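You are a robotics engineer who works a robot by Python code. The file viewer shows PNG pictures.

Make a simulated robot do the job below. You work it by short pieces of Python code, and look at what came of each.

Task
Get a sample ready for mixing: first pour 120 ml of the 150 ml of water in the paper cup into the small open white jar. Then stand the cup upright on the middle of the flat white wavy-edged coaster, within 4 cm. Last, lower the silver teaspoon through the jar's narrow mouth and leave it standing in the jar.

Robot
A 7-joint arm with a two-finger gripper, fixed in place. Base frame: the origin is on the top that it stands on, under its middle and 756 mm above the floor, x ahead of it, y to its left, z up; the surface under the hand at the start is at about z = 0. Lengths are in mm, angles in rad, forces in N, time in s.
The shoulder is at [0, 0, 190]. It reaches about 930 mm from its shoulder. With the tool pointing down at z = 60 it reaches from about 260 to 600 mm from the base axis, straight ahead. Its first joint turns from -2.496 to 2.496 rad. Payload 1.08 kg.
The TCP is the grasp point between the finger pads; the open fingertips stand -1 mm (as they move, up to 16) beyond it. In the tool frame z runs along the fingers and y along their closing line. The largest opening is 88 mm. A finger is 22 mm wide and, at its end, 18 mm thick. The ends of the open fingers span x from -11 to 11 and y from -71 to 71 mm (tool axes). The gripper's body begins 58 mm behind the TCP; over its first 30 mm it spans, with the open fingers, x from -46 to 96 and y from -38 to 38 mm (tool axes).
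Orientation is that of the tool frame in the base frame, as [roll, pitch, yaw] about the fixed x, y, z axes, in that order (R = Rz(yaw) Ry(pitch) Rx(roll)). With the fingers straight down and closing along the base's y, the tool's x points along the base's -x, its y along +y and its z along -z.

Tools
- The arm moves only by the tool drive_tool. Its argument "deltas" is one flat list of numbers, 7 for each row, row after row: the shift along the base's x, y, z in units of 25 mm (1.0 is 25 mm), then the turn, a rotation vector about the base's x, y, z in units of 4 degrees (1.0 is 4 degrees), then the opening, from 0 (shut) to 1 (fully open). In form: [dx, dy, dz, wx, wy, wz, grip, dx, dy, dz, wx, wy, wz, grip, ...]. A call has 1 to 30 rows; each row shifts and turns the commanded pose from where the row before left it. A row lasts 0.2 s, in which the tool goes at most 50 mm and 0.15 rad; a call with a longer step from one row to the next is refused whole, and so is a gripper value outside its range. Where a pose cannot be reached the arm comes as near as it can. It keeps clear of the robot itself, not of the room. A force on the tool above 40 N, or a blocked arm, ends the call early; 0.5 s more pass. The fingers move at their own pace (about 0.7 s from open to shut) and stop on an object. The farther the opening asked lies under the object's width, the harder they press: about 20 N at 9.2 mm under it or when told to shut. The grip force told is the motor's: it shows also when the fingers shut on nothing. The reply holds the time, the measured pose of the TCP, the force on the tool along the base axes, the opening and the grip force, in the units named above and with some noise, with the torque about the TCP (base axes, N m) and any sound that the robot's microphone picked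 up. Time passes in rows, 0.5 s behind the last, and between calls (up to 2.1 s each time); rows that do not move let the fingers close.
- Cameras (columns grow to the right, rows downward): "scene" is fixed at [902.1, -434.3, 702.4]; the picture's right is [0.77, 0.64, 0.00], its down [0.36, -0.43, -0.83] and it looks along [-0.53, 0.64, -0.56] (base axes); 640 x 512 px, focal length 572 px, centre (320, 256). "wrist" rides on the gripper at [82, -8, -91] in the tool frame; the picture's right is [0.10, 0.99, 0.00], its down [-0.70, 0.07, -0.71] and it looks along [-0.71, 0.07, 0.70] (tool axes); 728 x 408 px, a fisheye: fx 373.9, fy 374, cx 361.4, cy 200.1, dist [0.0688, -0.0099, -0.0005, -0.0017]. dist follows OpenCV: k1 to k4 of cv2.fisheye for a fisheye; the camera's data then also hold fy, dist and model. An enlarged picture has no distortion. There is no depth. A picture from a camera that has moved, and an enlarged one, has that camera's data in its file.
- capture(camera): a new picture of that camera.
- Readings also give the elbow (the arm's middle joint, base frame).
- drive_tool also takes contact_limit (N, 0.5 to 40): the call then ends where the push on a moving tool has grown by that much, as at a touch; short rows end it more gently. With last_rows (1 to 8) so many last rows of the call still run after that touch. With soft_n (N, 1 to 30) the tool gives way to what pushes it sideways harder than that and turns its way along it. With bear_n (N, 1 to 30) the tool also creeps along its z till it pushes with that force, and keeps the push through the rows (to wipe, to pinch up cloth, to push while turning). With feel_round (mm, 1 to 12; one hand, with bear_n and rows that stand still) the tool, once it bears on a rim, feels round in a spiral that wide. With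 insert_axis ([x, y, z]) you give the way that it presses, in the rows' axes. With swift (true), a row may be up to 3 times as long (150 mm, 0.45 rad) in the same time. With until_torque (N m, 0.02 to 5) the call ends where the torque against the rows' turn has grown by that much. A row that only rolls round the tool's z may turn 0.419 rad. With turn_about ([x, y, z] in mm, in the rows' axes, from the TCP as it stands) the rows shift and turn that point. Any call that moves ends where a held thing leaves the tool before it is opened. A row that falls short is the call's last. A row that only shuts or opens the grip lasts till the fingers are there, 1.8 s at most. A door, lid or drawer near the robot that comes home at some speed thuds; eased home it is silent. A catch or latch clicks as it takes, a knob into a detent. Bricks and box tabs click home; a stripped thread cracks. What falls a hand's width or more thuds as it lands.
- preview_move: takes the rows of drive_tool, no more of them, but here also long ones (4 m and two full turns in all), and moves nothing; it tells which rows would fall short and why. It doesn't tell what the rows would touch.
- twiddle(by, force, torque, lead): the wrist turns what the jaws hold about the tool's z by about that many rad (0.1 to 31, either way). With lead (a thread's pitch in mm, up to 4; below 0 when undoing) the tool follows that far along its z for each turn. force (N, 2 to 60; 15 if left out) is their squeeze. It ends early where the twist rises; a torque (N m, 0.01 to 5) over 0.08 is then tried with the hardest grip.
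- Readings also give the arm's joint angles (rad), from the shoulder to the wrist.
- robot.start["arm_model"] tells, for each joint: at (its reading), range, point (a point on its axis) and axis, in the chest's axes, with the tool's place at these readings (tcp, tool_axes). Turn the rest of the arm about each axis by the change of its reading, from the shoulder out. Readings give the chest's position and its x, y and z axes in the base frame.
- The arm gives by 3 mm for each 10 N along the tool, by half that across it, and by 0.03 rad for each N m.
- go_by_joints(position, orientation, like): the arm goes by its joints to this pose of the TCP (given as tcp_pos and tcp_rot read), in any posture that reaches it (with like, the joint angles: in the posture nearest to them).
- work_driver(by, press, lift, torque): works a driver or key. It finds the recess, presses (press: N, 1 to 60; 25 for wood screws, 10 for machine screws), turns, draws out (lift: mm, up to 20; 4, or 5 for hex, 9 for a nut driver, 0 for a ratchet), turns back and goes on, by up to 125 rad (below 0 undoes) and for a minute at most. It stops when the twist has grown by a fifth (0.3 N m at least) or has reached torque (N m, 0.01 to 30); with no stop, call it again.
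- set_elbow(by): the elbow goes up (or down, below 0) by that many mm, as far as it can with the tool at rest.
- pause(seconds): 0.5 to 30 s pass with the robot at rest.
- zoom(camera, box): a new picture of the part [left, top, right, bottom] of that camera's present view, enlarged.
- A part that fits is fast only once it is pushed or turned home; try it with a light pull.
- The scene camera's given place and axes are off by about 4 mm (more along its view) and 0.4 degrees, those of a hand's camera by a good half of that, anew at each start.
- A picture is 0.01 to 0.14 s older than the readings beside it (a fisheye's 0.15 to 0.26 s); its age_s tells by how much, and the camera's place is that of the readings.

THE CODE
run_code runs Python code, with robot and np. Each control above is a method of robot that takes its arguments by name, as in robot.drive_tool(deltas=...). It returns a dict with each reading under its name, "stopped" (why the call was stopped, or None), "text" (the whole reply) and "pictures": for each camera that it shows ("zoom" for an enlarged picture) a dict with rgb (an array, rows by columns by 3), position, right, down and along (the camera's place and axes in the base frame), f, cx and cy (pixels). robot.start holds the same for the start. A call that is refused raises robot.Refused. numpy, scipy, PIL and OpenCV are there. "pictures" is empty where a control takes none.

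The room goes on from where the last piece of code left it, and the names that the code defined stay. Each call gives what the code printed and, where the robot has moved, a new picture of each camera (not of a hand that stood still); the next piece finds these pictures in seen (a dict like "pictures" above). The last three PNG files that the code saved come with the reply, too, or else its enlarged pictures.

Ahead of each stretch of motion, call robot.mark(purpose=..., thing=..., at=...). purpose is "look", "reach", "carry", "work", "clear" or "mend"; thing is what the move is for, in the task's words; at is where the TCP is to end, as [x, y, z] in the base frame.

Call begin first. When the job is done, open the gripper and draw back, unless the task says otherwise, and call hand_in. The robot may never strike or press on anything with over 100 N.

Request:
begin()

```text
The code runs in /workdir/runs/start0.
clock: 0.0
tcp_pos: [473.0, 97.0, 347.0]
tcp_rot: [3.14, -0.001, -3.141]
contact_force: [-0.3, 0.4, -0.1]
ft_torque: [-0.02, -0.02, 0.0]
finger_gap: 88.0
gripper_force: 0.0
joint angles: [-0.195, 0.236, -0.003, 0.194, 0.007, 0.555, 0.201]
elbow: [289.3, 59.6, 582.9]
chest position: [0.0, 1.1, 274.8]
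chest axes: [[1.0, 0.0, 0.0], [0.0, 1.0, 0.0], [0.0, 0.0, 1.0]]
at 0 s; pictures: scene, wrist
```

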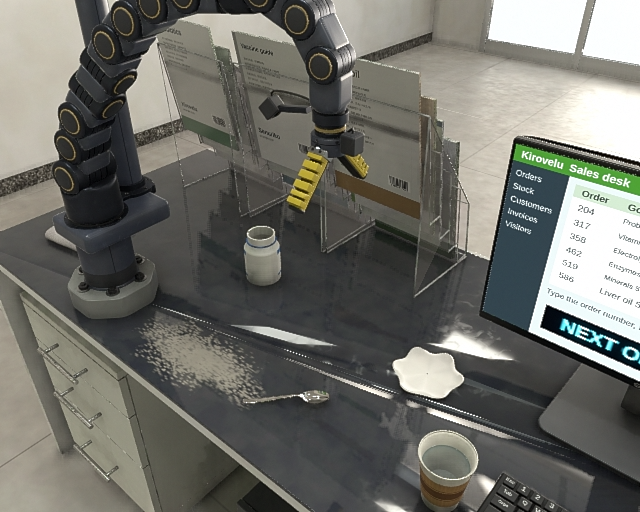

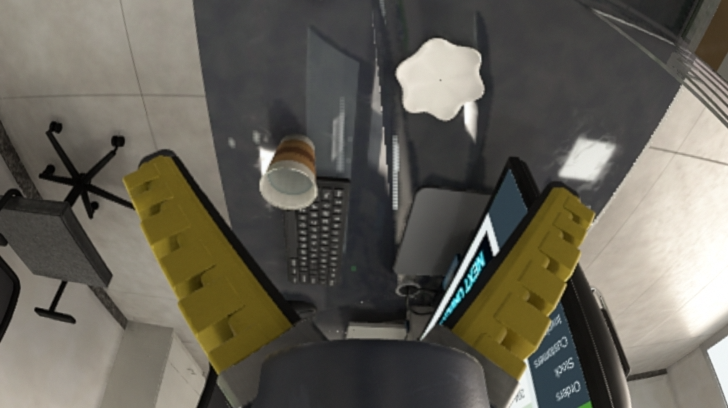

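```python
import pprint
s=robot.start
for k,v in s.items():
    if k!='pictures': print(k, pprint.pformat(v))
for c,p in s['pictures'].items():
    print(c,{k:v for k,v in p.items() if k!='rgb'})
from PIL import Image
Z={}
for n,b in dict(jar=[220,210,305,295],cup=[400,415,496,511],spoon=[235,360,345,440]).items():
    r=robot.zoom(camera='scene',box=b)
    Z[n]=r['pictures']['zoom']
    print(n,{k:v for k,v in Z[n].items() if k!='rgb'},Z[n]['rgb'].shape)
```

```text
stopped None
text ('clock: 0.0\n'
 'tcp_pos: [473.0, 97.0, 347.0]\n'
 'tcp_rot: [3.14, -0.001, -3.141]\n'
 'contact_force: [-0.3, 0.4, -0.1]\n'
 'ft_torque: [-0.02, -0.02, 0.0]\n'
 'finger_gap: 88.0\n'
 'gripper_force: 0.0\n'
 'joint angles: [-0.195, 0.236, -0.003, 0.194, 0.007, 0.555, 0.201]\n'
 'elbow: [289.3, 59.6, 582.9]\n'
 'chest position: [0.0, 1.1, 274.8]\n'
 'chest axes: [[1.0, 0.0, 0.0], [0.0, 1.0, 0.0], [0.0, 0.0, 1.0]]')
clock 0.0
tcp_pos [473.0, 97.0, 347.0]
tcp_rot [3.14, -0.001, -3.141]
contact_force [-0.3, 0.4, -0.1]
ft_torque [-0.02, -0.02, 0.0]
finger_gap 88.0
gripper_force 0.0
joint angles [-0.195, 0.236, -0.003, 0.194, 0.007, 0.555, 0.201]
elbow [289.3, 59.6, 582.9]
chest position [0.0, 1.1, 274.8]
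chest axes [[1.0, 0.0, 0.0], [0.0, 1.0, 0.0], [0.0, 0.0, 1.0]]
arm_model {'at': [-0.19495, 0.23475, -0.00401, 0.19338, 0.00628, 0.55449, 0.20089],
 'axis': [[0.0, 0.0, -1.0],
          [-0.5812, 2.9432, 0.0],
          [1.4953, 0.2953, -1.2949],
          [-0.7955, 3.92, -0.0248],
          [0.9756, 0.1986, 0.0932],
          [-0.5983, 2.9397, 0.0001],
          [0.0004, 0.0001, -1.0]],
 'point': [[0.0, 0.0, -85.0],
           [37.7, 7.4, 104.6],
           [108.8, 21.7, 190.0],
           [288.7, 59.0, 309.4],
           [343.4, 70.1, 314.6],
           [473.8, 96.7, 247.0],
           [473.9, 96.7, 187.0]],
 'range': [[-2.46091, 2.46091],
           [-0.41888, 0.64577],
           [-0.62832, 0.62832],
           [-0.29671, 0.64577],
           [-2.86234, 2.86234],
           [-0.68068, 0.68068],
           [-3.00197, 3.00197]],
 'slides': [False, False, False, False, False, False, False],
 'tcp': [473.9, 96.7, 72.1],
 'tool_axes': [[-1.0, 0.0, -0.0004],
               [0.0, 1.0, 0.0001],
               [0.0004, 0.0001, -1.0]]}
scene {'position': array([ 902.1, -434.3,  702.4]), 'right': array([0.7671, 0.6416, 0.    ]), 'down': array([ 0.3569, -0.4267, -0.831 ]), 'along': array([-0.5332,  0.6374, -0.5562]), 'f': 572.4, 'cx': 320.0, 'cy': 256.0, 'age_s': 0.105}
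wrist {'position': array([391.8,  86.1, 439.9]), 'right': array([-1.033e-01,  9.947e-01,  1.000e-04]), 'down': array([0.7005, 0.0727, 0.71  ]), 'along': array([ 0.7062,  0.0734, -0.7042]), 'f': 373.9, 'cx': 361.4, 'cy': 200.1, 'fy': 374.0, 'dist': array([ 0.0688, -0.0099, -0.0005, -0.0017]), 'model': 'fisheye', 'age_s': 0.187}
jar {'position': array([ 902.1, -434.3,  702.4]), 'right': array([0.7671, 0.6416, 0.    ]), 'down': array([ 0.3569, -0.4267, -0.831 ]), 'along': array([-0.5332,  0.6374, -0.5562]), 'f': 3448.1, 'cx': 666.4, 'cy': 277.1, 'age_s': 0.105} (512, 640, 3)
cup {'position': array([ 902.1, -434.3,  702.4]), 'right': array([0.7671, 0.6416, 0.    ]), 'down': array([ 0.3569, -0.4267, -0.831 ]), 'along': array([-0.5332,  0.6374, -0.5562]), 'f': 3053.0, 'cx': -362.7, 'cy': -848.0, 'age_s': 0.105} (512, 640, 3)
spoon {'position': array([ 902.1, -434.3,  702.4]), 'right': array([0.7671, 0.6416, 0.    ]), 'down': array([ 0.3569, -0.4267, -0.831 ]), 'along': array([-0.5332,  0.6374, -0.5562]), 'f': 3330.5, 'cx': 494.5, 'cy': -581.8, 'age_s': 0.105} (512, 640, 3)
at 0 s; pictures: 002_zoom.png, 003_zoom.png, 004_zoom.png
```

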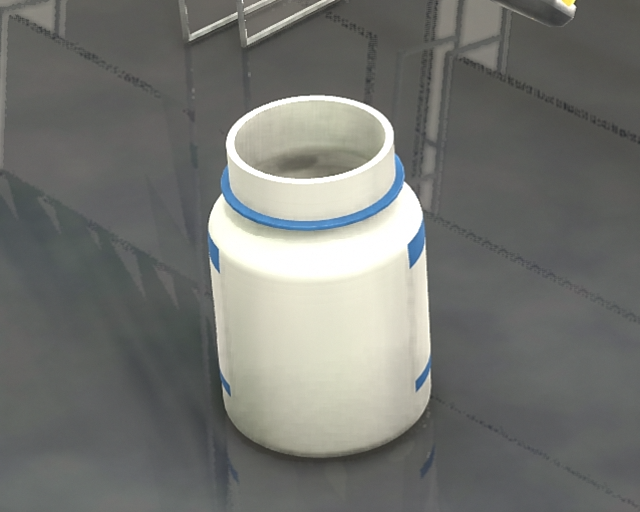

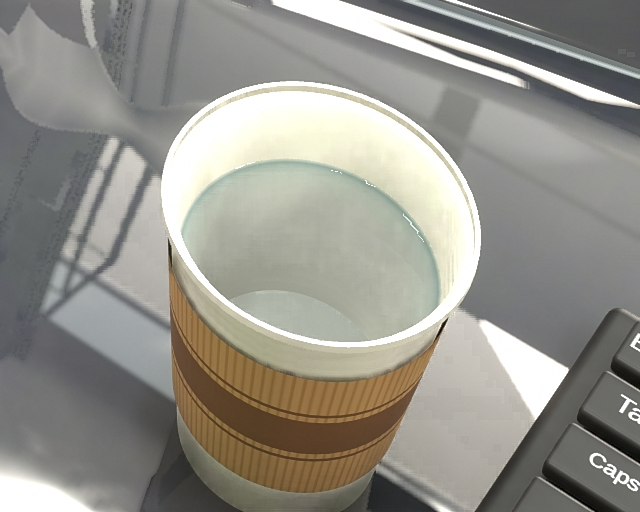

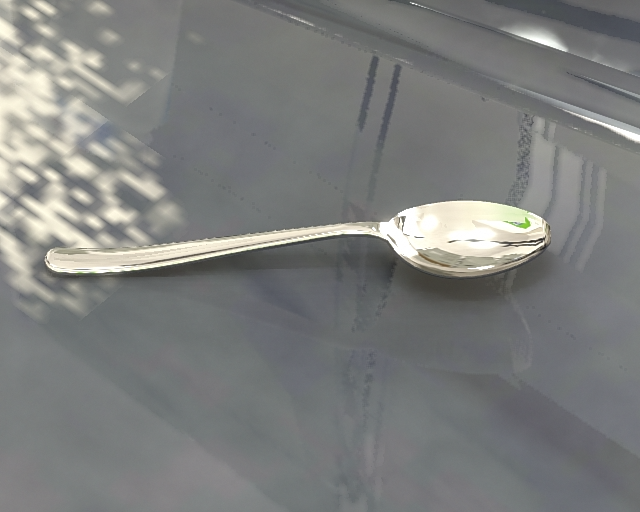

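```python
import cv2
from scipy.spatial.transform import Rotation as Rot
from scipy.optimize import least_squares
def ray(p,u,v):
    if p.get('model')=='fisheye':
        K=np.array([[p['f'],0,p['cx']],[0,p['fy'],p['cy']],[0,0,1]])
        q=cv2.fisheye.undistortPoints(np.array([[[u,v]]],float),K,np.array(p['dist']))[0,0]
        x,y=q
    else:
        x=(u-p['cx'])/p['f']; y=(v-p['cy'])/p['f']
    d=x*np.array(p['right'])+y*np.array(p['down'])+np.array(p['along'])
    return np.array(p['position'],float),d/np.linalg.norm(d)
def onz(p,u,v,z=0):
    o,d=ray(p,u,v); return o+d*(z-o[2])/d[2]
def proj(p,P):
    P=np.atleast_2d(np.array(P,float))-p['position']
    c=np.stack([P@p['right'],P@p['down'],P@p['along']],1)
    if p.get('model')=='fisheye':
        r=np.hypot(c[:,0],c[:,1]); th=np.arctan2(r,c[:,2]); k=p['dist']
        td=th*(1+k[0]*th**2+k[1]*th**4+k[2]*th**6+k[3]*th**8)
        return np.stack([p['cx']+p['f']*td*c[:,0]/r,p['cy']+p['fy']*td*c[:,1]/r],1)
    return np.stack([p['cx']+p['f']*c[:,0]/c[:,2],p['cy']+p['f']*c[:,1]/c[:,2]],1)
def tri(*obs):
    A=np.zeros((3,3));b=np.zeros(3)
    rs=[ray(*o) for o in obs]
    for o,d in rs:
        M=np.eye(3)-np.outer(d,d);A+=M;b+=M@o
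    X=np.linalg.solve(A,b)
    return X,[np.linalg.norm(np.cross(X-o,d)) for o,d in rs]
np.set_printoptions(precision=3,suppress=True,linewidth=150)
S0=s['pictures']['scene'];W0=s['pictures']['wrist']
Z['coaster']=robot.zoom(camera='scene',box=[380,335,476,411])['pictures']['zoom']
Z['wcup']=robot.zoom(camera='wrist',box=[235,120,345,225])['pictures']['zoom']
Z['wco']=robot.zoom(camera='wrist',box=[380,25,500,135])['pictures']['zoom']
for n in ['wcup','wco']: print(n,{k:v for k,v in Z[n].items() if k!='rgb'},Z[n]['rgb'].shape)
```

```text
wcup {'position': array([391.8,  86.1, 439.9]), 'right': array([-0.103,  0.995,  0.   ]), 'down': array([0.701, 0.073, 0.71 ]), 'along': array([ 0.706,  0.073, -0.704]), 'f': 2354.7, 'cx': 831.0, 'cy': 546.4, 'age_s': 0.187} (728, 728, 3)
wco {'position': array([391.8,  86.1, 439.9]), 'right': array([-0.103,  0.995,  0.   ]), 'down': array([0.701, 0.073, 0.71 ]), 'along': array([ 0.706,  0.073, -0.704]), 'f': 2021.6, 'cx': -101.3, 'cy': 1065.3, 'age_s': 0.187} (728, 728, 3)
at 0 s; pictures: 005_zoom.png, 006_zoom.png, 007_zoom.png
```

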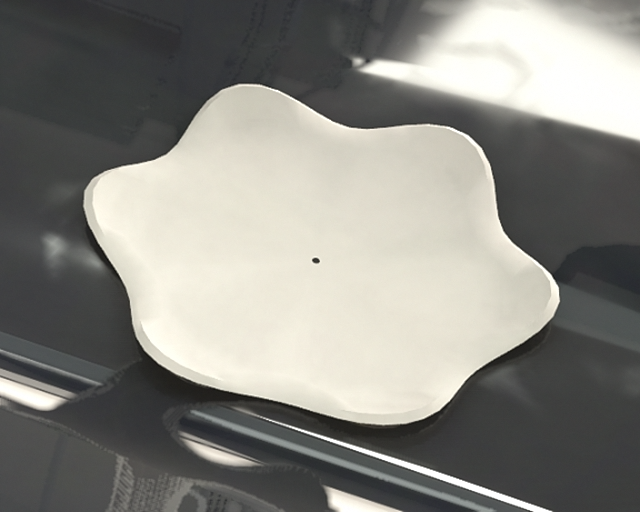

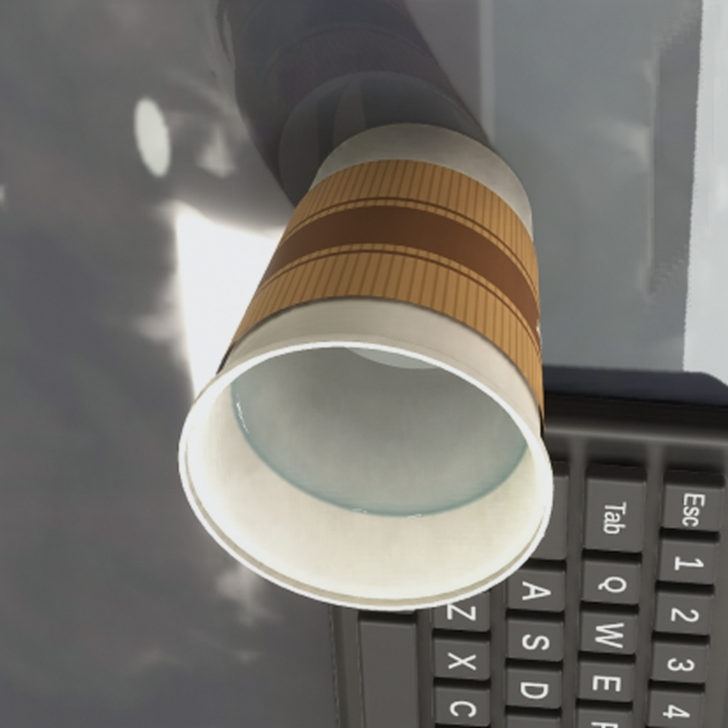

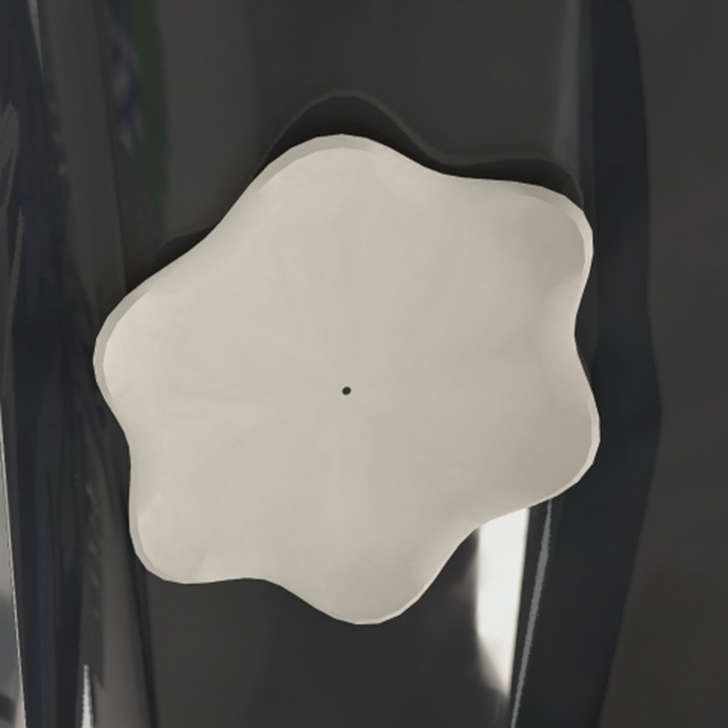

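```python
print('coaster',tri((Z['coaster'],315.7,260.3),(Z['wco'],346.4,390.6)))
print(onz(Z['coaster'],315.7,260.3,3),onz(Z['wco'],346.4,390.6,3))
for uv in [(340,135),(588,225),(598,440),(370,624),(150,570),(95,360)]: print(onz(Z['wco'],*uv,8))
def circ(c,r,z,n=360):
    a=np.linspace(0,2*np.pi,n,endpoint=False); return np.stack([c[0]+r*np.cos(a),c[1]+r*np.sin(a),np.full(n,z)],1)
def cres(p,pts,c,r,z):
    return np.array([np.linalg.norm(onz(p,u,v,z)[:2]-c)-r for u,v in pts])
cupS=[(162,190),(175,138),(220,97),(295,81),(370,97),(440,145),(480,225),(466,290),(420,332),(345,347),(260,330),(195,275)]
cupW=[(179,458),(200,396),(260,355),(345,341),(440,357),(515,410),(553,490),(530,560),(470,598),(392,610),(290,589),(210,530)]
f=lambda x:np.r_[cres(Z['cup'],cupS,x[:2],x[2],x[3]),cres(Z['wcup'],cupW,x[:2],x[2],x[3])]
r=least_squares(f,[700,0,37,90]);print(r.x,r.fun)
for z in (80,85,90,95):
    print(z,least_squares(lambda x:cres(Z['cup'],cupS,x[:2],x[2],z),[700,0,37]).x,least_squares(lambda x:cres(Z['wcup'],cupW,x[:2],x[2],z),[700,0,37]).x)
botW=[(322,163),(350,137),(410,122),(470,137),(515,175),(531,210)]
botS=[(178,430),(190,466),(225,499),(260,511),(345,507),(368,482)]
print(least_squares(lambda x:cres(Z['wcup'],botW,x[:2],x[2],0),[700,50,27]).x,least_squares(lambda x:cres(Z['cup'],botS,x[:2],x[2],0),[700,50,27]).x)
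jarT=[(227,142),(245,114),(310,95),(370,109),(394,137),(375,167),(312,183),(250,171)]
jarB=[(224,405),(245,436),(280,452),(325,458),(375,449),(410,429),(430,398)]
print('jar base',least_squares(lambda x:cres(Z['jar'],jarB,x[:2],x[2],1),[200,250,30]).x)
for z in (80,85,90,95,100,105):
    print(z,least_squares(lambda x:cres(Z['jar'],jarT,x[:2],x[2],z),[200,200,30]).x)
for uv in [(45,262),(380,229),(550,235),(465,201),(465,277)]: print(onz(Z['spoon'],*uv,5))
```

```text
coaster (array([599.07 , 209.931,   4.56 ]), [np.float64(0.9230499633985497), np.float64(0.9230499633985912)])
[598.104 210.308   3.   ] [600.485 211.172   3.   ]
[543.165 193.804   8.   ]
[555.956 251.352   8.   ]
[603.967 270.775   8.   ]
[657.829 231.594   8.   ]
[648.407 174.255   8.   ]
[596.783 151.719   8.   ]
[730.909  25.096  37.62   92.175] [ 1.094  0.974  0.288 -0.717 -1.55  -2.179 -2.145 -1.687 -0.715  0.158  1.992  1.296 -1.153 -1.248 -1.311 -0.928  0.553  0.461  1.323  2.377  2.155
  1.454  0.455 -0.946]
80 [726.368  32.622  38.053] [743.787  24.484  39.24 ]
85 [727.78   28.871  37.748] [738.897  25.34   38.695]
90 [729.192  25.12   37.442] [734.007  26.196  38.149]
95 [730.603  21.37   37.136] [729.117  27.052  37.604]
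[-329152.641   58704.537  335047.838] [728.027  27.603  25.686]
jar base [187.106 236.956  35.673]
80 [156.075 266.019  28.863]
85 [162.068 260.393  28.631]
90 [168.062 254.767  28.399]
95 [174.055 249.141  28.167]
100 [180.048 243.515  27.935]
105 [186.041 237.889  27.703]
[405.195 -31.635   5.   ]
[467.493  35.96    5.   ]
[504.869  64.381   5.   ]
[478.836  58.857   5.   ]
[496.625  37.906   5.   ]
at 0 s; pictures: none, as the robot has not moved
```

```python
Z['grip']=robot.zoom(camera='scene',box=[245,80,395,220])['pictures']['zoom']
Z['wl']=robot.zoom(camera='wrist',box=[100,130,360,408])['pictures']['zoom']
Z['wr']=robot.zoom(camera='wrist',box=[380,130,640,408])['pictures']['zoom']
```

```text
at 0 s; pictures: 008_zoom.png, 009_zoom.png, 010_zoom.png
```

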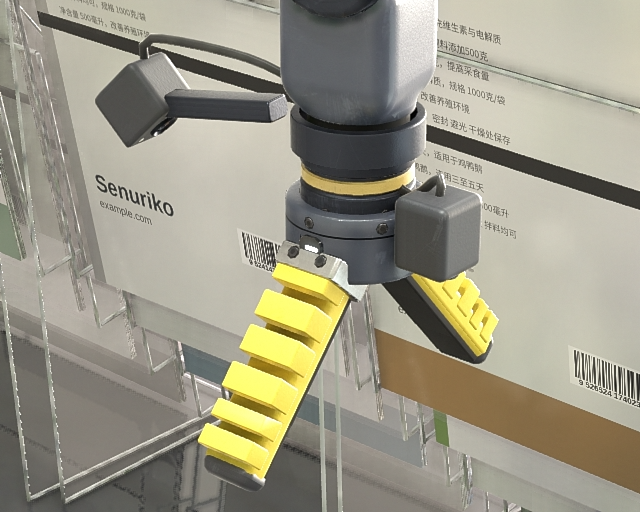

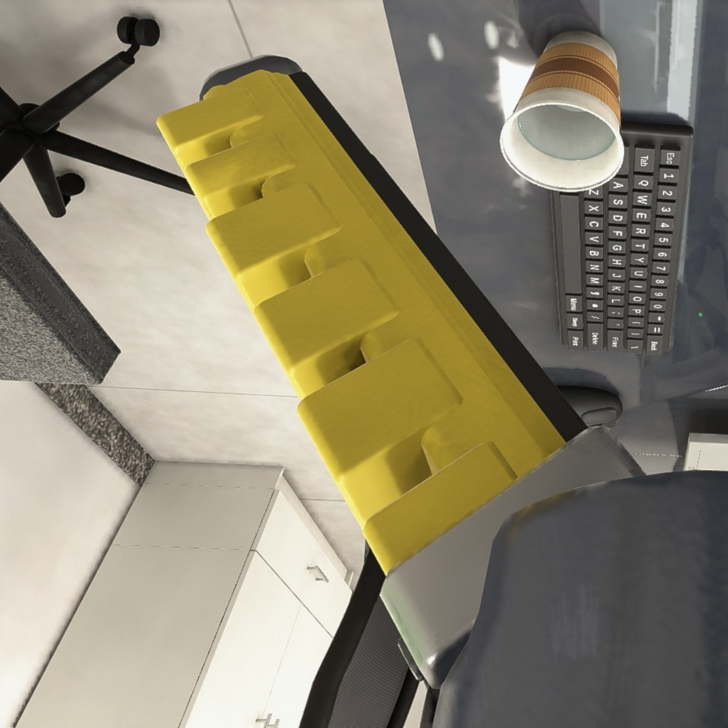

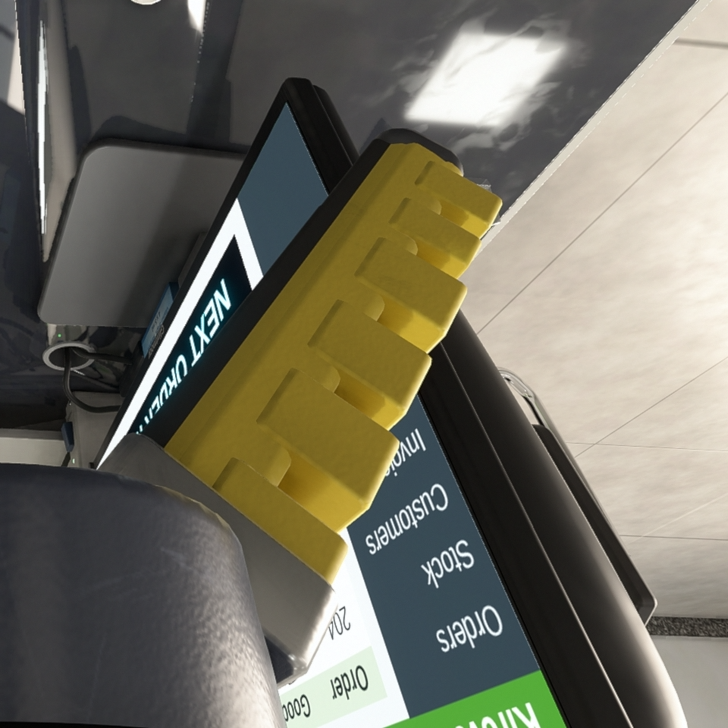

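```python
def onx(p,u,v,x):
    o,d=ray(p,u,v); return o+d*(x-o[0])/d[0]
T0=np.array([473.9,97.5,347])
for n,pts in dict(wl=[(305,73),(293,58),(450,254),(588,428),(640,475),(157,122),(385,575)],wr=[(375,141),(392,129),(255,285),(137,434),(97,468),(502,205),(333,590)]).items():
    for uv in pts: print(n,uv,onx(Z[n],*uv,473.9-11)-T0)
# obstacles
for n,uv in dict(holderA=(415,295),holderA2=(467,258),holderB=(327,251),holderC=(244,217),holderD=(183,186),monfoot=(540,425),monfoot2=(585,365),kb=(502,473),desk_edge=(130,372),desk_edge2=(300,505),desk_left=(0,252)).items(): print(n,onz(S0,*uv,0))
print('monitor BL',tri((S0,480,314),(W0,511,157)))
for uv in [(420,188),(395,270),(350,179),(288,285),(340,285)]: print(uv,onz(W0,*uv,10))
am=s['arm_model'];chest=np.array(s['chest position'])
q0=np.array(am['at']);AX=np.array(am['axis']);PT=np.array(am['point']);RG=np.array(am['range'])
def fk(q,full=False):
    R=np.eye(3);t=np.zeros(3);pts=[]
    for i in range(7):
        pts.append(R@PT[i]+t+chest)
        Ri=Rot.from_rotvec(AX[i]*(q[i]-q0[i])).as_matrix()
        t=t+R@(PT[i]-Ri@PT[i]);R=R@Ri
    P=R@np.array(am['tcp'])+t+chest; RR=R@np.array(am['tool_axes']).T
    return (P,RR,np.array(pts)) if full else (P,RR)
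print(fk(q0,True))
Image.fromarray(S0['rgb']).resize((1280,1024),Image.LANCZOS).save('s0.png')
```

```text
wl (305, 73) [-11.    -60.036   9.131]
wl (293, 58) [-11.    -62.71    6.153]
wl (450, 254) [-11.    -33.894  38.222]
wl (588, 428) [-11.    -16.307  57.947]
wl (640, 475) [-11.    -11.048  62.272]
wl (157, 122) [-11.    -73.629  20.681]
wl (385, 575) [-11.    -31.276  71.491]
wr (375, 141) [-11.     56.864   9.69 ]
wr (392, 129) [-11.     60.815   6.564]
wr (255, 285) [-11.     30.528  38.1  ]
wr (137, 434) [-11.     12.829  57.852]
wr (97, 468) [-11.      8.28   61.534]
wr (502, 205) [-11.     70.989  21.291]
wr (333, 590) [-11.     28.602  71.716]
holderA [464.754 385.002   0.   ]
holderA2 [481.302 571.592   0.   ]
holderB [227.856 396.097   0.   ]
holderC [-24.958 382.975   0.   ]
holderD [-272.925  393.946   -0.   ]
monfoot [785.558 229.949   0.   ]
monfoot2 [793.858 404.499   0.   ]
kb [777.951 113.632   0.   ]
desk_edge [ 208.527 -106.7      0.   ]
desk_edge2 [ 592.307 -105.667    0.   ]
desk_left [-328.827  -74.806    0.   ]
monitor BL (array([637.664, 290.739, 103.093]), [np.float64(0.797955944224867), np.float64(0.7979559442249946)])
(420, 188) [786.099 220.862  10.   ]
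(395, 270) [1017.267  220.029   10.   ]
(350, 179) [778.662 108.587  10.   ]
(288, 285) [1101.46    -1.427   10.   ]
(340, 285) [1086.417  111.843   10.   ]
(array([473.9,  97.8, 346.9]), array([[-1.,  0.,  0.],
       [ 0.,  1.,  0.],
       [-0.,  0., -1.]]), array([[  0. ,   1.1, 189.8],
       [ 37.7,   8.5, 379.4],
       [108.8,  22.8, 464.8],
       [288.7,  60.1, 584.2],
       [343.4,  71.2, 589.4],
       [473.8,  97.8, 521.8],
       [473.9,  97.8, 461.8]]))
at 0 s; pictures: s0.png
```

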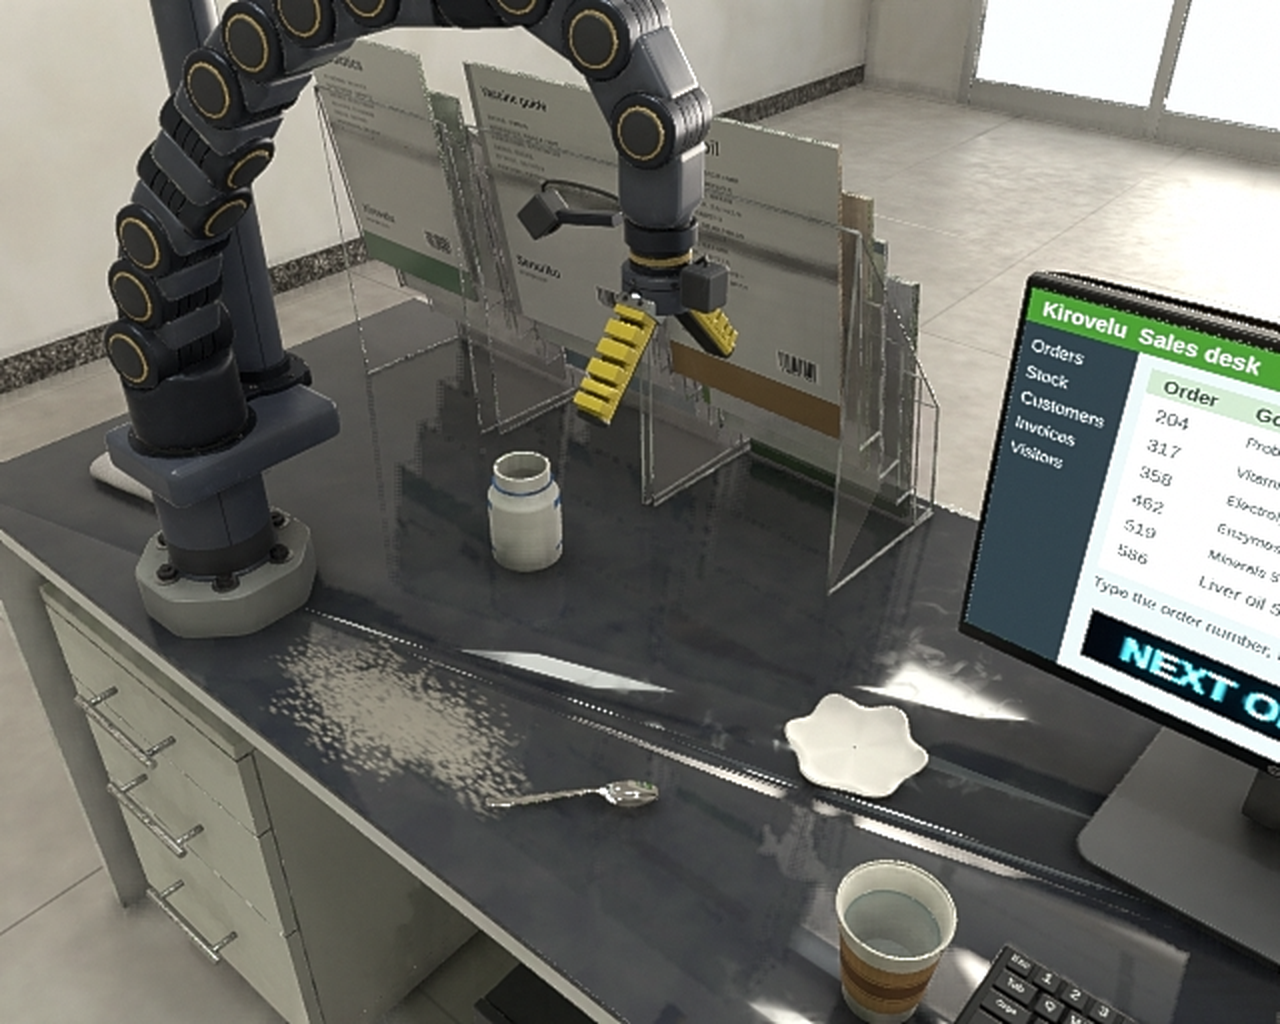

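```python
D=np.pi/180
def toolR(az,p,up=True):
    u=np.array([np.cos(az*D),np.sin(az*D),0]);Zv=np.array([0,0,1.])
    z=np.cos(p*D)*u-np.sin(p*D)*Zv
    x=np.sin(p*D)*u+np.cos(p*D)*Zv
    if not up:x=-x
    return np.stack([x,np.cross(z,x),z],1)
rng=np.random.default_rng(0)
MID=RG.mean(1);HW=(RG[:,1]-RG[:,0])/2
def ik(P,R,qi=None,n=8,w=0.3):
    out=[]
    for k in range(n if qi is None else 1):
        qs=MID+HW*rng.uniform(-.8,.8,7) if qi is None else np.clip(qi,RG[:,0]+1e-4,RG[:,1]-1e-4)
        def f(q):
            p,r=fk(q);return np.r_[p-P,200*Rot.from_matrix(r@R.T).as_rotvec(),w*((q-MID)/HW)**3,0.5*q[2]]
        r=least_squares(f,qs,bounds=(RG[:,0],RG[:,1]),max_nfev=60)
        out.append((r.cost,np.linalg.norm(r.fun[:6]),r.x))
    out.sort(key=lambda t:t[0]);return out[0][1],out[0][2]
import time;t=time.time()
for p in (15,25,35):
  for az in (0,15,30):
    e,q=ik(np.array([725,25,65.]),toolR(az,p),n=4);print('cup',p,az,round(e,1),q)
print(time.time()-t)
J=np.array([187,237,105.])
for az in (90,120,150,180):
  u=np.array([np.cos(az*D),np.sin(az*D),0])
  for tilt in (0,40,80):
    e,q=ik(J-55*u+[0,0,40],toolR(az,25+tilt),n=4);print('jar',az,tilt,round(e,1),q)
print(time.time()-t)
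```

```text
cup 15 0 56.4 [-0.053  0.616 -0.002 -0.056 -0.133  0.084 -2.994]
cup 15 15 66.6 [ 0.029  0.606 -0.095  0.012 -0.938 -0.005 -2.277]
cup 15 30 79.2 [0.079 0.606 0.071 0.127 2.16  0.231 0.665]
cup 25 0 53.8 [-0.042  0.602 -0.011 -0.054 -0.127  0.14  -3.001]
cup 25 15 60.7 [0.054 0.595 0.011 0.158 2.647 0.155 0.314]
cup 25 30 75.6 [ 0.094  0.604  0.052 -0.037  0.909  0.221  2.023]
cup 35 0 57.5 [-0.054  0.592  0.043  0.141  2.843  0.067  0.292]
cup 35 15 60.9 [ 0.03   0.59   0.016 -0.054  0.352  0.212  2.681]
cup 35 30 74.0 [ 0.076  0.589  0.039 -0.045  0.653  0.25   2.248]
2.4186863899230957
jar 90 0 17.8 [-0.164  0.597  0.628  0.646  1.25   0.171 -1.235]
jar 90 40 0.0 [-0.724  0.375  0.258  0.585 -0.427 -0.174  2.197]
jar 90 80 0.0 [-0.572  0.337 -0.085  0.58   1.335 -0.037  0.957]
jar 120 0 0.0 [ 0.072  0.45  -0.005  0.504  1.089  0.341 -0.219]
jar 120 40 0.0 [-0.524  0.346  0.332  0.514  0.265  0.064  0.751]
jar 120 80 0.0 [-0.573  0.334 -0.091  0.561  1.217 -0.057  0.563]
jar 150 0 0.0 [-0.217  0.428  0.006  0.347  0.648  0.499  0.308]
jar 150 40 0.0 [-0.343  0.334 -0.057  0.451  0.661  0.238  0.367]
jar 150 80 0.0 [-0.825  0.325 -0.2    0.489 -0.193  0.069  1.872]
jar 180 0 0.0 [-0.433  0.45  -0.019  0.224  0.462  0.649  0.385]
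jar 180 40 0.0 [-0.587  0.339  0.001  0.37   0.274  0.344  0.398]
jar 180 80 0.0 [-0.409  0.227 -0.567  0.569  2.031  0.198 -0.726]
4.906131029129028
at 0 s; pictures: none, as the robot has not moved
```

```python
cur={'P':np.array([473.5,97.3,347.]),'R':Rot.from_euler('xyz',[np.pi,0,-np.pi]).as_matrix(),'g':1.0}
def rows_from(poses,P=None,R=None):
    P=cur['P'] if P is None else P;R=cur['R'] if R is None else R
    out=[]
    for p,r,g in poses:
        out+=list((np.array(p)-P)/25)+list(Rot.from_matrix(r@R.T).as_rotvec()/(4*D))+[float(g)]
        P,R=np.array(p,float),r
    return [float(x) for x in out]
def prev(poses):
    try:
        r=robot.preview_move(deltas=rows_from(poses));return r
    except robot.Refused as e: return {'text':'REFUSED '+str(e)}
r=prev([([725,25,65],toolR(0,35,False),1)]);print(r)
for p in (10,20,30,45,60):
  for z in (65,90):
    print(p,z,prev([([720,25,z],toolR(2,p,False),1)])['text'])
```

```text
{'stopped': None, 'text': 'every row is in reach', 'every row is in reach': '', 'pictures': {}}
10 65 every row is in reach
10 90 every row is in reach
20 65 every row is in reach
20 90 every row is in reach
30 65 every row is in reach
30 90 every row is in reach
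45 65 every row is in reach
45 90 every row is in reach
60 65 would fall short: row 1 (row 1: the arm can't take that pose from this posture; short by 30.0 mm and 0.035 rad; no clear posture reaches the last pose from here; it does with the tool turned by [0.175, -0.175, 0.087] rad about the base axes)
60 90 would fall short: row 1 (row 1: the arm can't take that pose from this posture; short by 23.0 mm and 0.035 rad; no clear posture reaches the last pose from here; it does with the tool turned by [0.175, -0.175, 0.087] rad about the base axes)
at 0 s; pictures: scene, wrist
```

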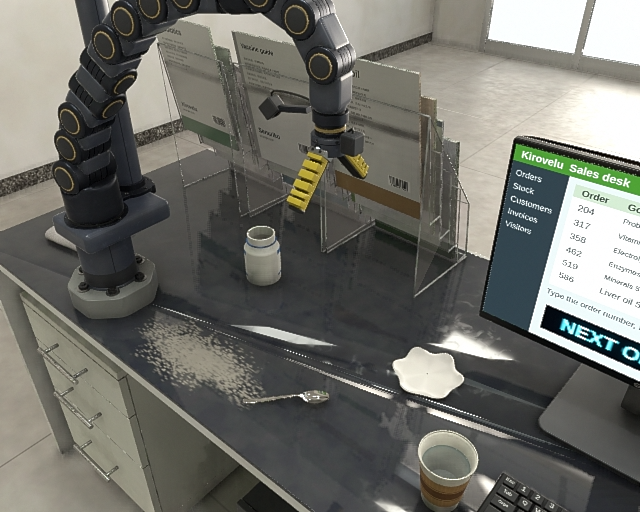

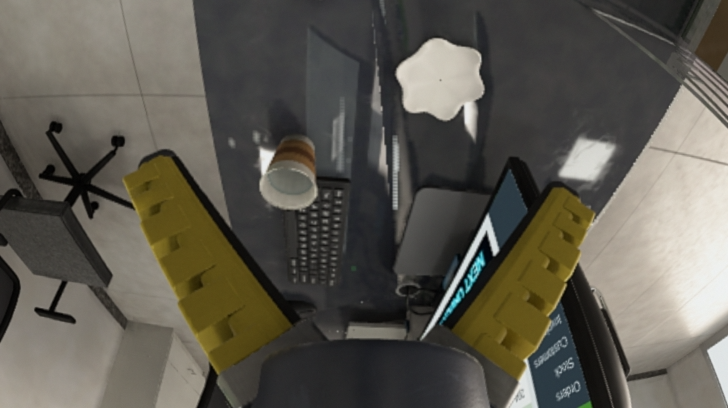

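```python
def Rx(a):c,s_=np.cos(a),np.sin(a);return np.array([[1,0,0],[0,c,-s_],[0,s_,c]])
def Ry(a):c,s_=np.cos(a),np.sin(a);return np.array([[c,0,s_],[0,1,0],[-s_,0,c]])
def Rz(a):c,s_=np.cos(a),np.sin(a);return np.array([[c,-s_,0],[s_,c,0],[0,0,1]])
def fk(q,full=False):
    R=Rz(-q[0]);P=np.array([0,1.1,274.8]);pts=[P]
    def go(L):
        nonlocal P;P=P+R[:,2]*L;pts.append(P)
    for i in range(3):R=R@Ry(q[1]);go(56)
    for i in range(2):R=R@Rx(q[2]);go(56)
    for i in range(4):R=R@Ry(q[3]);go(56)
    R=R@Rz(q[4]);go(53.6)
    for i in range(2):R=R@Ry(q[5]);go(56)
    R=R@Ry(q[5]);go(60);R=R@Rz(q[6]);go(115)
    return (P,R,np.array(pts)) if full else (P,R)
print(fk(q0))
for p in (15,25,35):
  for az in (0,10,20,30):
    e,q=ik(np.array([725,25,65.]),toolR(az,p),n=4);print('cup',p,az,round(e,1),q)
for az in (70,90,120,150,180):
  u=np.array([np.cos(az*D),np.sin(az*D),0])
  for tilt in (0,40,80):
    e,q=ik(J-55*u+[0,0,40],toolR(az,25+tilt),n=4);print('jar',az,tilt,round(e,1),q)
# cup volume model
def cupgrid(rb,rt,zb,H,h=0.6):
    zs=np.arange(zb+h/2,H,h);xs=np.arange(-rt+h/2,rt,h)
    X,Zz=np.meshgrid(xs,zs);r=rb+(rt-rb)*(Zz/H)
    return X,Zz,2*np.sqrt(np.clip(r*r-X*X,0,None))*h*h/1000
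X,Zz,Wt=cupgrid(25,36,3,92,0.2)
for z in (50,55,60,65):print(z,Wt[Zz<z].sum())
for t in range(35,86,5):
    a=t*D;print(t,Wt[(Zz-92)*np.cos(a)-(X-36)*np.sin(a)<0].sum())
watS=[(183,228),(205,187),(245,165),(290,160),(350,175),(405,212),(432,255),(440,295)]
watW=[(233,390),(245,440),(290,487),(350,511),(410,517),(470,502),(515,467)]
r=least_squares(lambda x:np.r_[cres(Z['cup'],watS,[729.8,23.5],x[0],x[1]),cres(Z['wcup'],watW,[731.9,26.5],x[0],x[1])],[32,60]);print(r.x,r.fun)
```

```text
(array([473.396,  97.664, 346.459]), array([[-1.,  0.,  0.],
       [ 0.,  1.,  0.],
       [-0.,  0., -1.]]))
cup 15 0 0.0 [ 0.278  0.571 -0.223  0.17   0.321 -0.193  2.853]
cup 15 10 0.0 [-0.242  0.569  0.187  0.173  2.604  0.209  0.418]
cup 15 20 0.0 [0.014 0.575 0.061 0.157 2.321 0.223 0.585]
cup 15 30 0.0 [0.144 0.613 0.015 0.086 1.91  0.24  0.928]
cup 25 0 0.0 [ 0.354  0.561 -0.275  0.144 -2.433  0.104 -0.656]
cup 25 10 0.0 [-0.388  0.567  0.281  0.135  2.101  0.133  0.919]
cup 25 20 0.0 [ 0.554  0.616 -0.307  0.064  1.549  0.069  1.315]
cup 25 30 0.0 [0.133 0.588 0.011 0.087 1.576 0.203 1.24 ]
cup 35 0 0.0 [ 0.226  0.542 -0.188  0.132 -1.322  0.046 -1.751]
cup 35 10 0.0 [0.009 0.532 0.005 0.149 1.561 0.053 1.469]
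cup 35 20 0.0 [0.063 0.549 0.009 0.117 1.276 0.122 1.629]
cup 35 30 0.0 [0.105 0.588 0.016 0.049 1.06  0.206 1.76 ]
jar 70 0 83.9 [ 0.353  0.428  0.032  0.646 -1.65  -0.401  2.479]
jar 70 40 61.9 [-0.596  0.11  -0.001  0.646  1.18   0.092  1.335]
jar 70 80 0.0 [-0.95   0.145  0.254  0.582  2.291 -0.266  0.304]
jar 90 0 33.0 [ 0.187  0.309 -0.01   0.646  1.437  0.376 -0.348]
jar 90 40 35.0 [-0.418  0.127 -0.004  0.646  1.267  0.141  0.734]
jar 90 80 0.0 [-0.872  0.149 -0.229  0.584  0.496  0.205  2.156]
jar 120 0 0.0 [-0.04   0.295  0.124  0.553 -2.316 -0.345 -3.002]
jar 120 40 0.0 [-0.373  0.15   0.004  0.615  0.988  0.172  0.48 ]
jar 120 80 0.0 [-0.892  0.15  -0.15   0.587  0.088  0.15   1.974]
jar 150 0 0.0 [-0.2    0.347 -0.021  0.401  0.686  0.508  0.321]
jar 150 40 0.0 [-0.478  0.201  0.04   0.518  0.423  0.257  0.615]
jar 150 80 0.0 [-0.901  0.15  -0.108  0.591 -0.219  0.105  1.729]
jar 180 0 0.0 [-0.439  0.413 -0.011  0.257  0.447  0.644  0.367]
jar 180 40 0.0 [-0.606  0.244  0.004  0.437  0.273  0.349  0.418]
jar 180 80 0.0 [-0.917  0.148  0.03   0.594 -1.045  0.099  1.891]
50 117.54731050696215
55 132.9142788809947
60 148.87426688494807
65 165.43853859151523
35 174.86848202839954
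40 159.29061174219075
45 142.47005250330272
50 122.88674771724705
55 100.76104492887985
60 76.342571927015
65 53.31681262884214
70 33.04536730548763
75 16.254307064227522
80 3.9794952978720852
85 0.0
[30.774 70.883] [-0.25   0.287  0.066 -0.259 -0.714 -0.319 -0.276  0.209  0.182  0.491  0.766  0.153  0.034 -0.318 -0.054]
at 0 s; pictures: none, as the robot has not moved
```

```python
from scipy.interpolate import CubicSpline,PchipInterpolator
from scipy.spatial.transform import Slerp
def ease(n,a=0.25):
    t=np.linspace(0,1,2001);v=np.minimum(1,np.minimum(t,1-t)/a);v=0.5-0.5*np.cos(np.pi*v)
    c=np.cumsum(v);c=(c-c[0])/(c[-1]-c[0]);return np.interp(np.arange(1,n+1)/n,t,c)
def bez(ctrl,t):
    c=[np.array(x,float) for x in ctrl]
    while len(c)>1:c=[(1-t)*a+t*b for a,b in zip(c[:-1],c[1:])]
    return c[0]
def slerp(Ra,Rb,t):return Rot.from_rotvec(t*Rot.from_matrix(Rb@Ra.T).as_rotvec()).as_matrix()@Ra
def steps(poses):
    a=np.array(rows_from(poses)).reshape(-1,7);return round(np.linalg.norm(a[:,:3],axis=1).max()*25,1),round(np.linalg.norm(a[:,3:6],axis=1).max()*4*D,3)
SC=np.array([1,3,2,4,1,3,1.])
def track(poses,q,show=2):
    out=[]
    for i,(P,R,g) in enumerate(poses):
        qp=np.clip(q,RG[:,0]+1e-4,RG[:,1]-1e-4)
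        def f(q):
            p,r=fk(q);return np.r_[p-P,200*Rot.from_matrix(r@R.T).as_rotvec(),3*(q-qp)*np.sqrt(SC)]
        r=least_squares(f,qp,bounds=(RG[:,0],RG[:,1]),max_nfev=40);q=r.x;out.append(q)
        if show and (i%show==0 or i==len(poses)-1):print(i,np.round(P),round(np.linalg.norm(r.fun[:6]),1),q)
    return out
cur['q']=q0.copy()
CUP=np.array([731,25.5]);AZ=25;PG=15
Rg=toolR(AZ,PG);uG=np.array([np.cos(AZ*D),np.sin(AZ*D),0])
Pg=np.r_[CUP,50]-6*uG
Ppre=Pg-Rg[:,2]*45+[0,0,22]
path=[(bez([cur['P'],[560,30,300],Ppre-50*uG+[0,0,60],Ppre],t),slerp(cur['R'],Rg,t),1) for t in ease(26,0.2)]
print(steps(path),prev(path)['text']);qs=track(path,cur['q'])
path2=[(bez([Pg,Pg+[-20,0,150],[480,150,190],[260,270,165]],t),toolR(AZ+(165-AZ)*t,PG),1) for t in ease(20,0.2)]
qs2=track(path2,qs[-1])
print(prev(path[2::3]+[path[-1]]+path2[::2]+[path2[-1]])['text'])
```

```text
(np.float64(19.4), np.float64(0.134)) every row is in reach
0 [474.  97. 347.] 0.0 [-0.194  0.235 -0.003  0.192  0.007  0.556  0.202]
2 [482.  91. 342.] 0.0 [-0.184  0.246  0.02   0.182  0.029  0.558  0.234]
4 [503.  75. 327.] 0.0 [-0.166  0.274  0.078  0.161  0.094  0.56   0.318]
6 [527.  58. 304.] 0.0 [-0.155  0.307  0.143  0.141  0.19   0.552  0.412]
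8 [551.  42. 278.] 0.0 [-0.152  0.34   0.205  0.129  0.31   0.536  0.499]
10 [574.  29. 250.] 0.0 [-0.152  0.373  0.26   0.123  0.454  0.512  0.578]
12 [595.  18. 220.] 0.0 [-0.156  0.406  0.305  0.125  0.623  0.481  0.644]
14 [616.   9. 190.] 0.0 [-0.166  0.438  0.338  0.134  0.819  0.446  0.693]
16 [635.   3. 160.] 0.0 [-0.186  0.468  0.362  0.146  1.043  0.41   0.724]
18 [653.  -0. 133.] 0.0 [-0.222  0.498  0.378  0.16   1.3    0.375  0.74 ]
20 [669.  -0. 108.] 0.0 [-0.278  0.525  0.387  0.172  1.588  0.344  0.752]
22 [682.   3.  90.] 0.0 [-0.34   0.546  0.389  0.179  1.852  0.318  0.766]
24 [686.   5.  84.] 0.0 [-0.367  0.553  0.388  0.181  1.958  0.307  0.774]
25 [686.   5.  84.] 0.0 [-0.369  0.553  0.388  0.181  1.963  0.307  0.774]
0 [725.  23.  51.] 0.1 [-0.182  0.642  0.209  0.067  1.999  0.25   0.986]
2 [719.  25.  78.] 0.0 [-0.081  0.622  0.181  0.064  1.782  0.295  1.095]
4 [694.  36. 119.] 0.1 [0.052 0.62  0.141 0.016 1.503 0.395 1.301]
6 [653.  56. 148.] 1.3 [ 0.215  0.641  0.051 -0.054  1.353  0.493  1.455]
8 [599.  85. 167.] 1.6 [ 0.206  0.63   0.05  -0.059  1.315  0.591  1.425]
10 [534. 120. 177.] 0.1 [ 0.282  0.575 -0.042  0.014  1.189  0.641  1.236]
12 [461. 160. 180.] 0.0 [ 0.336  0.532 -0.152  0.076  1.091  0.666  1.061]
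14 [383. 203. 177.] 0.0 [ 0.35   0.502 -0.272  0.119  1.039  0.677  0.921]
16 [303. 246. 170.] 0.0 [ 0.312  0.489 -0.386  0.138  1.023  0.68   0.839]
18 [262. 269. 165.] 0.0 [ 0.235  0.483 -0.417  0.147  1.012  0.681  0.797]
19 [260. 270. 165.] 0.0 [ 0.228  0.483 -0.417  0.148  1.011  0.681  0.793]
would fall short: row 14 (row 14: the arm can't take that pose from this posture; short by 19.0 mm and 0.105 rad; another posture of the arm reaches the last pose)
at 0 s; pictures: scene, wrist
```

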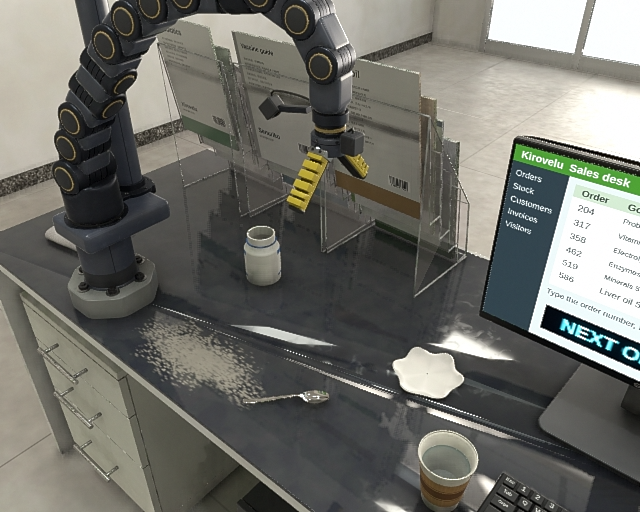

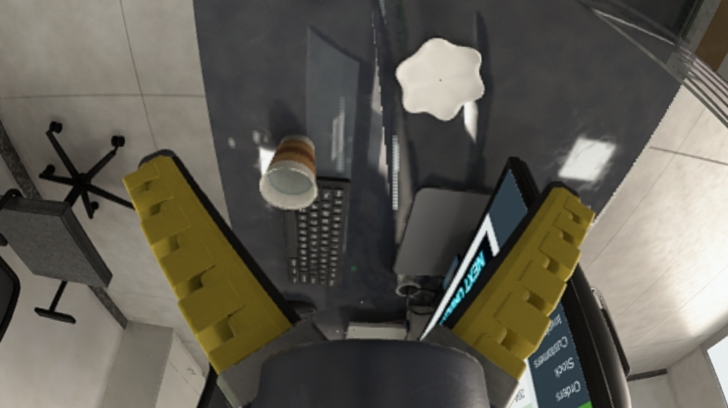

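```python
AZ=22;PG=18
Rg=toolR(AZ,PG);uG=np.array([np.cos(AZ*D),np.sin(AZ*D),0])
Pg=np.r_[CUP,52]-6*uG
Ppre=Pg-Rg[:,2]*45+[0,0,18]
path=[(bez([cur['P'],[560,30,300],Ppre-50*uG+[0,0,60],Ppre],t),slerp(cur['R'],Rg,t),1) for t in ease(26,0.2)]
qs=track(path,cur['q'],0)
H={'c':Rg.T@(np.r_[CUP,0]-Pg),'R':Rg.T@Rz(AZ*D)}  # cup in tool frame
def pourpose(lip,pdir,phi,tilt,rr=37.4,hh=92):
    Rc=Rz(pdir*D)@Ry(tilt*D)@Rz(-phi*D)
    c=np.array(lip)-Rc@np.array([rr*np.cos(phi*D),rr*np.sin(phi*D),hh])
    R=Rc@H['R'].T
    return c-R@H['c'],R
for az,phi in ((145,65),(155,65),(165,65)):
    pd=az+phi;w=np.array([np.cos(pd*D),np.sin(pd*D),0])
    Pe,Re=pourpose(J-70*w+[0,0,60],pd,phi,0)
    path2=[(bez([Pg,Pg+[-10,0,110],[480,150,130],Pe],t),toolR(AZ+(az-AZ)*t**1.7,PG),1) for t in ease(20,0.2)]
    path3=[(*pourpose(J-np.interp(t,[0,45],[70,10])*w+[0,0,np.interp(t,[0,45,75],[60,25,12])],pd,phi,t),1) for t in range(0,80,5)]
    print(az,phi);qq=track(path2+path3,qs[-1],4)
    print(prev(path[2::3]+[path[-1]]+path2[::2]+path3[::2])['text'])
```

```text
145 65
0 [725.  23.  53.] 0.1 [-0.27   0.624  0.252  0.085  1.996  0.227  0.999]
4 [698.  36. 100.] 0.0 [-0.325  0.535  0.333  0.171  1.827  0.28   0.887]
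8 [605.  86. 129.] 0.0 [-0.238  0.443  0.362  0.275  1.418  0.361  0.708]
12 [471. 165. 132.] 0.0 [-0.144  0.414  0.267  0.325  1.042  0.446  0.594]
16 [324. 261. 126.] 0.0 [-0.272  0.428  0.096  0.306  0.843  0.54   0.521]
20 [285. 287. 125.] 0.0 [-0.341  0.44   0.041  0.283  0.817  0.57   0.525]
24 [272. 280. 126.] 0.0 [-0.35   0.38   0.068  0.37   0.816  0.472  0.107]
28 [253. 269. 129.] 0.0 [-0.366  0.326  0.154  0.46   0.816  0.367 -0.346]
32 [246. 265. 138.] 0.0 [-0.357  0.291  0.291  0.524  0.78   0.271 -0.777]
35 [241. 262. 145.] 0.0 [-0.309  0.281  0.419  0.568  0.701  0.2   -1.104]
every row is in reach
155 65
0 [725.  23.  53.] 0.1 [-0.27   0.624  0.252  0.085  1.996  0.227  0.999]
4 [698.  36. 100.] 0.0 [-0.315  0.536  0.328  0.17   1.817  0.282  0.895]
8 [604.  88. 129.] 0.0 [-0.217  0.45   0.344  0.264  1.391  0.374  0.742]
12 [468. 171. 132.] 0.0 [-0.142  0.427  0.241  0.3    1.014  0.476  0.637]
16 [315. 274. 126.] 0.0 [-0.294  0.449  0.054  0.263  0.824  0.58   0.568]
20 [275. 303. 125.] 0.0 [-0.368  0.465 -0.004  0.231  0.8    0.615  0.585]
24 [263. 294. 126.] 0.0 [-0.359  0.4   -0.     0.325  0.808  0.517  0.148]
28 [246. 280. 129.] 0.0 [-0.376  0.343  0.063  0.42   0.831  0.421 -0.32 ]
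32 [240. 274. 138.] 0.0 [-0.386  0.306  0.175  0.486  0.83   0.341 -0.759]
35 [236. 271. 145.] 0.0 [-0.367  0.291  0.285  0.526  0.794  0.284 -1.093]
every row is in reach
165 65
0 [725.  23.  53.] 0.1 [-0.27   0.624  0.252  0.085  1.996  0.227  0.999]
4 [698.  36. 100.] 0.0 [-0.306  0.537  0.323  0.168  1.806  0.285  0.903]
8 [603.  89. 129.] 0.0 [-0.199  0.457  0.328  0.253  1.365  0.388  0.774]
12 [464. 175. 132.] 0.0 [-0.14   0.441  0.217  0.274  0.987  0.505  0.674]
16 [305. 285. 126.] 0.0 [-0.314  0.47   0.017  0.221  0.803  0.619  0.608]
20 [262. 318. 125.] 0.0 [-0.396  0.492 -0.042  0.177  0.779  0.66   0.64 ]
24 [252. 306. 126.] 0.0 [-0.357  0.421 -0.066  0.28   0.796  0.559  0.187]
28 [238. 289. 129.] 0.0 [-0.364  0.36  -0.03   0.38   0.846  0.47  -0.299]
32 [233. 283. 138.] 0.0 [-0.383  0.322  0.059  0.448  0.878  0.402 -0.749]
35 [229. 279. 145.] 0.0 [-0.381  0.305  0.149  0.489  0.874  0.359 -1.088]
every row is in reach
at 0 s; pictures: scene, wrist
```

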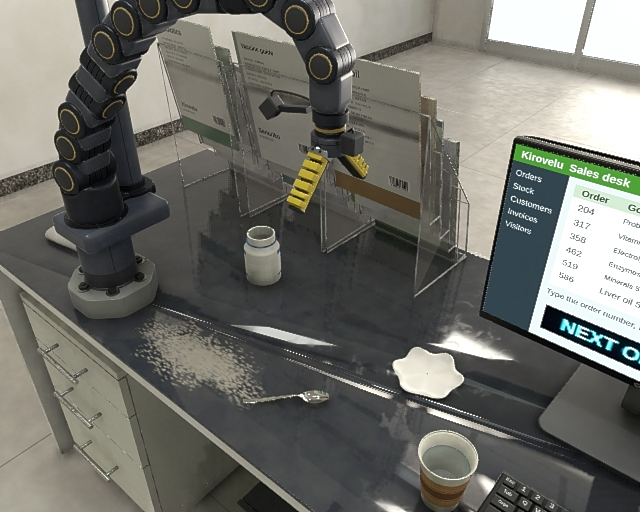

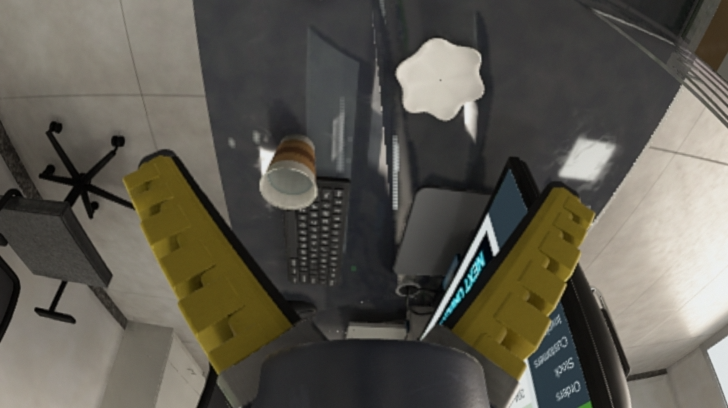

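```python
LOG=[]
def meas(r):return np.array(r['tcp_pos'],float),Rot.from_euler('xyz',r['tcp_rot']).as_matrix()
def drive(poses,**k):
    r=robot.drive_tool(deltas=rows_from(poses),**k)
    P,R=meas(r);cur['q']=np.array(r['joint angles']);cur['m']=(P,R)
    if r['stopped']:cur['P'],cur['R']=P,R
    else:cur['P'],cur['R']=np.array(poses[-1][0],float),poses[-1][1]
    cur['g']=poses[-1][2];LOG.append(r)
    print('t',r['clock'],'stop',r['stopped'],'P',P,'err',P-poses[-1][0],Rot.from_matrix(R@poses[-1][1].T).as_rotvec()/D,'F',r['contact_force'],'T',r['ft_torque'],'gap',r['finger_gap'],r['gripper_force'],'q',cur['q'])
    ex=[l for l in r['text'].split('\n') if l.split(':')[0] not in ('clock','tcp_pos','tcp_rot','contact_force','ft_torque','finger_gap','gripper_force','joint angles','elbow','chest position','chest axes')]
    if ex:print(ex)
    return r
print(steps(path))
robot.mark(purpose='reach',thing='paper cup',at=[float(x) for x in Pg])
r=drive(path)
```

```text
(np.float64(19.3), np.float64(0.136))
t 5.5 stop None P [686.5   6.2  83.4] err [ 0.744 -1.02  -0.506] [-0.007 -0.335  0.046] F [0.4, 0.0, -0.1] T [0.04, -0.01, 0.02] gap 88.0 0.1 q [-0.461  0.546  0.433  0.18   1.943  0.278  0.81 ]
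["joints allow a turn about the tool's z of: [2.443, -4.189]"]
at 6 s; pictures: scene, wrist
```

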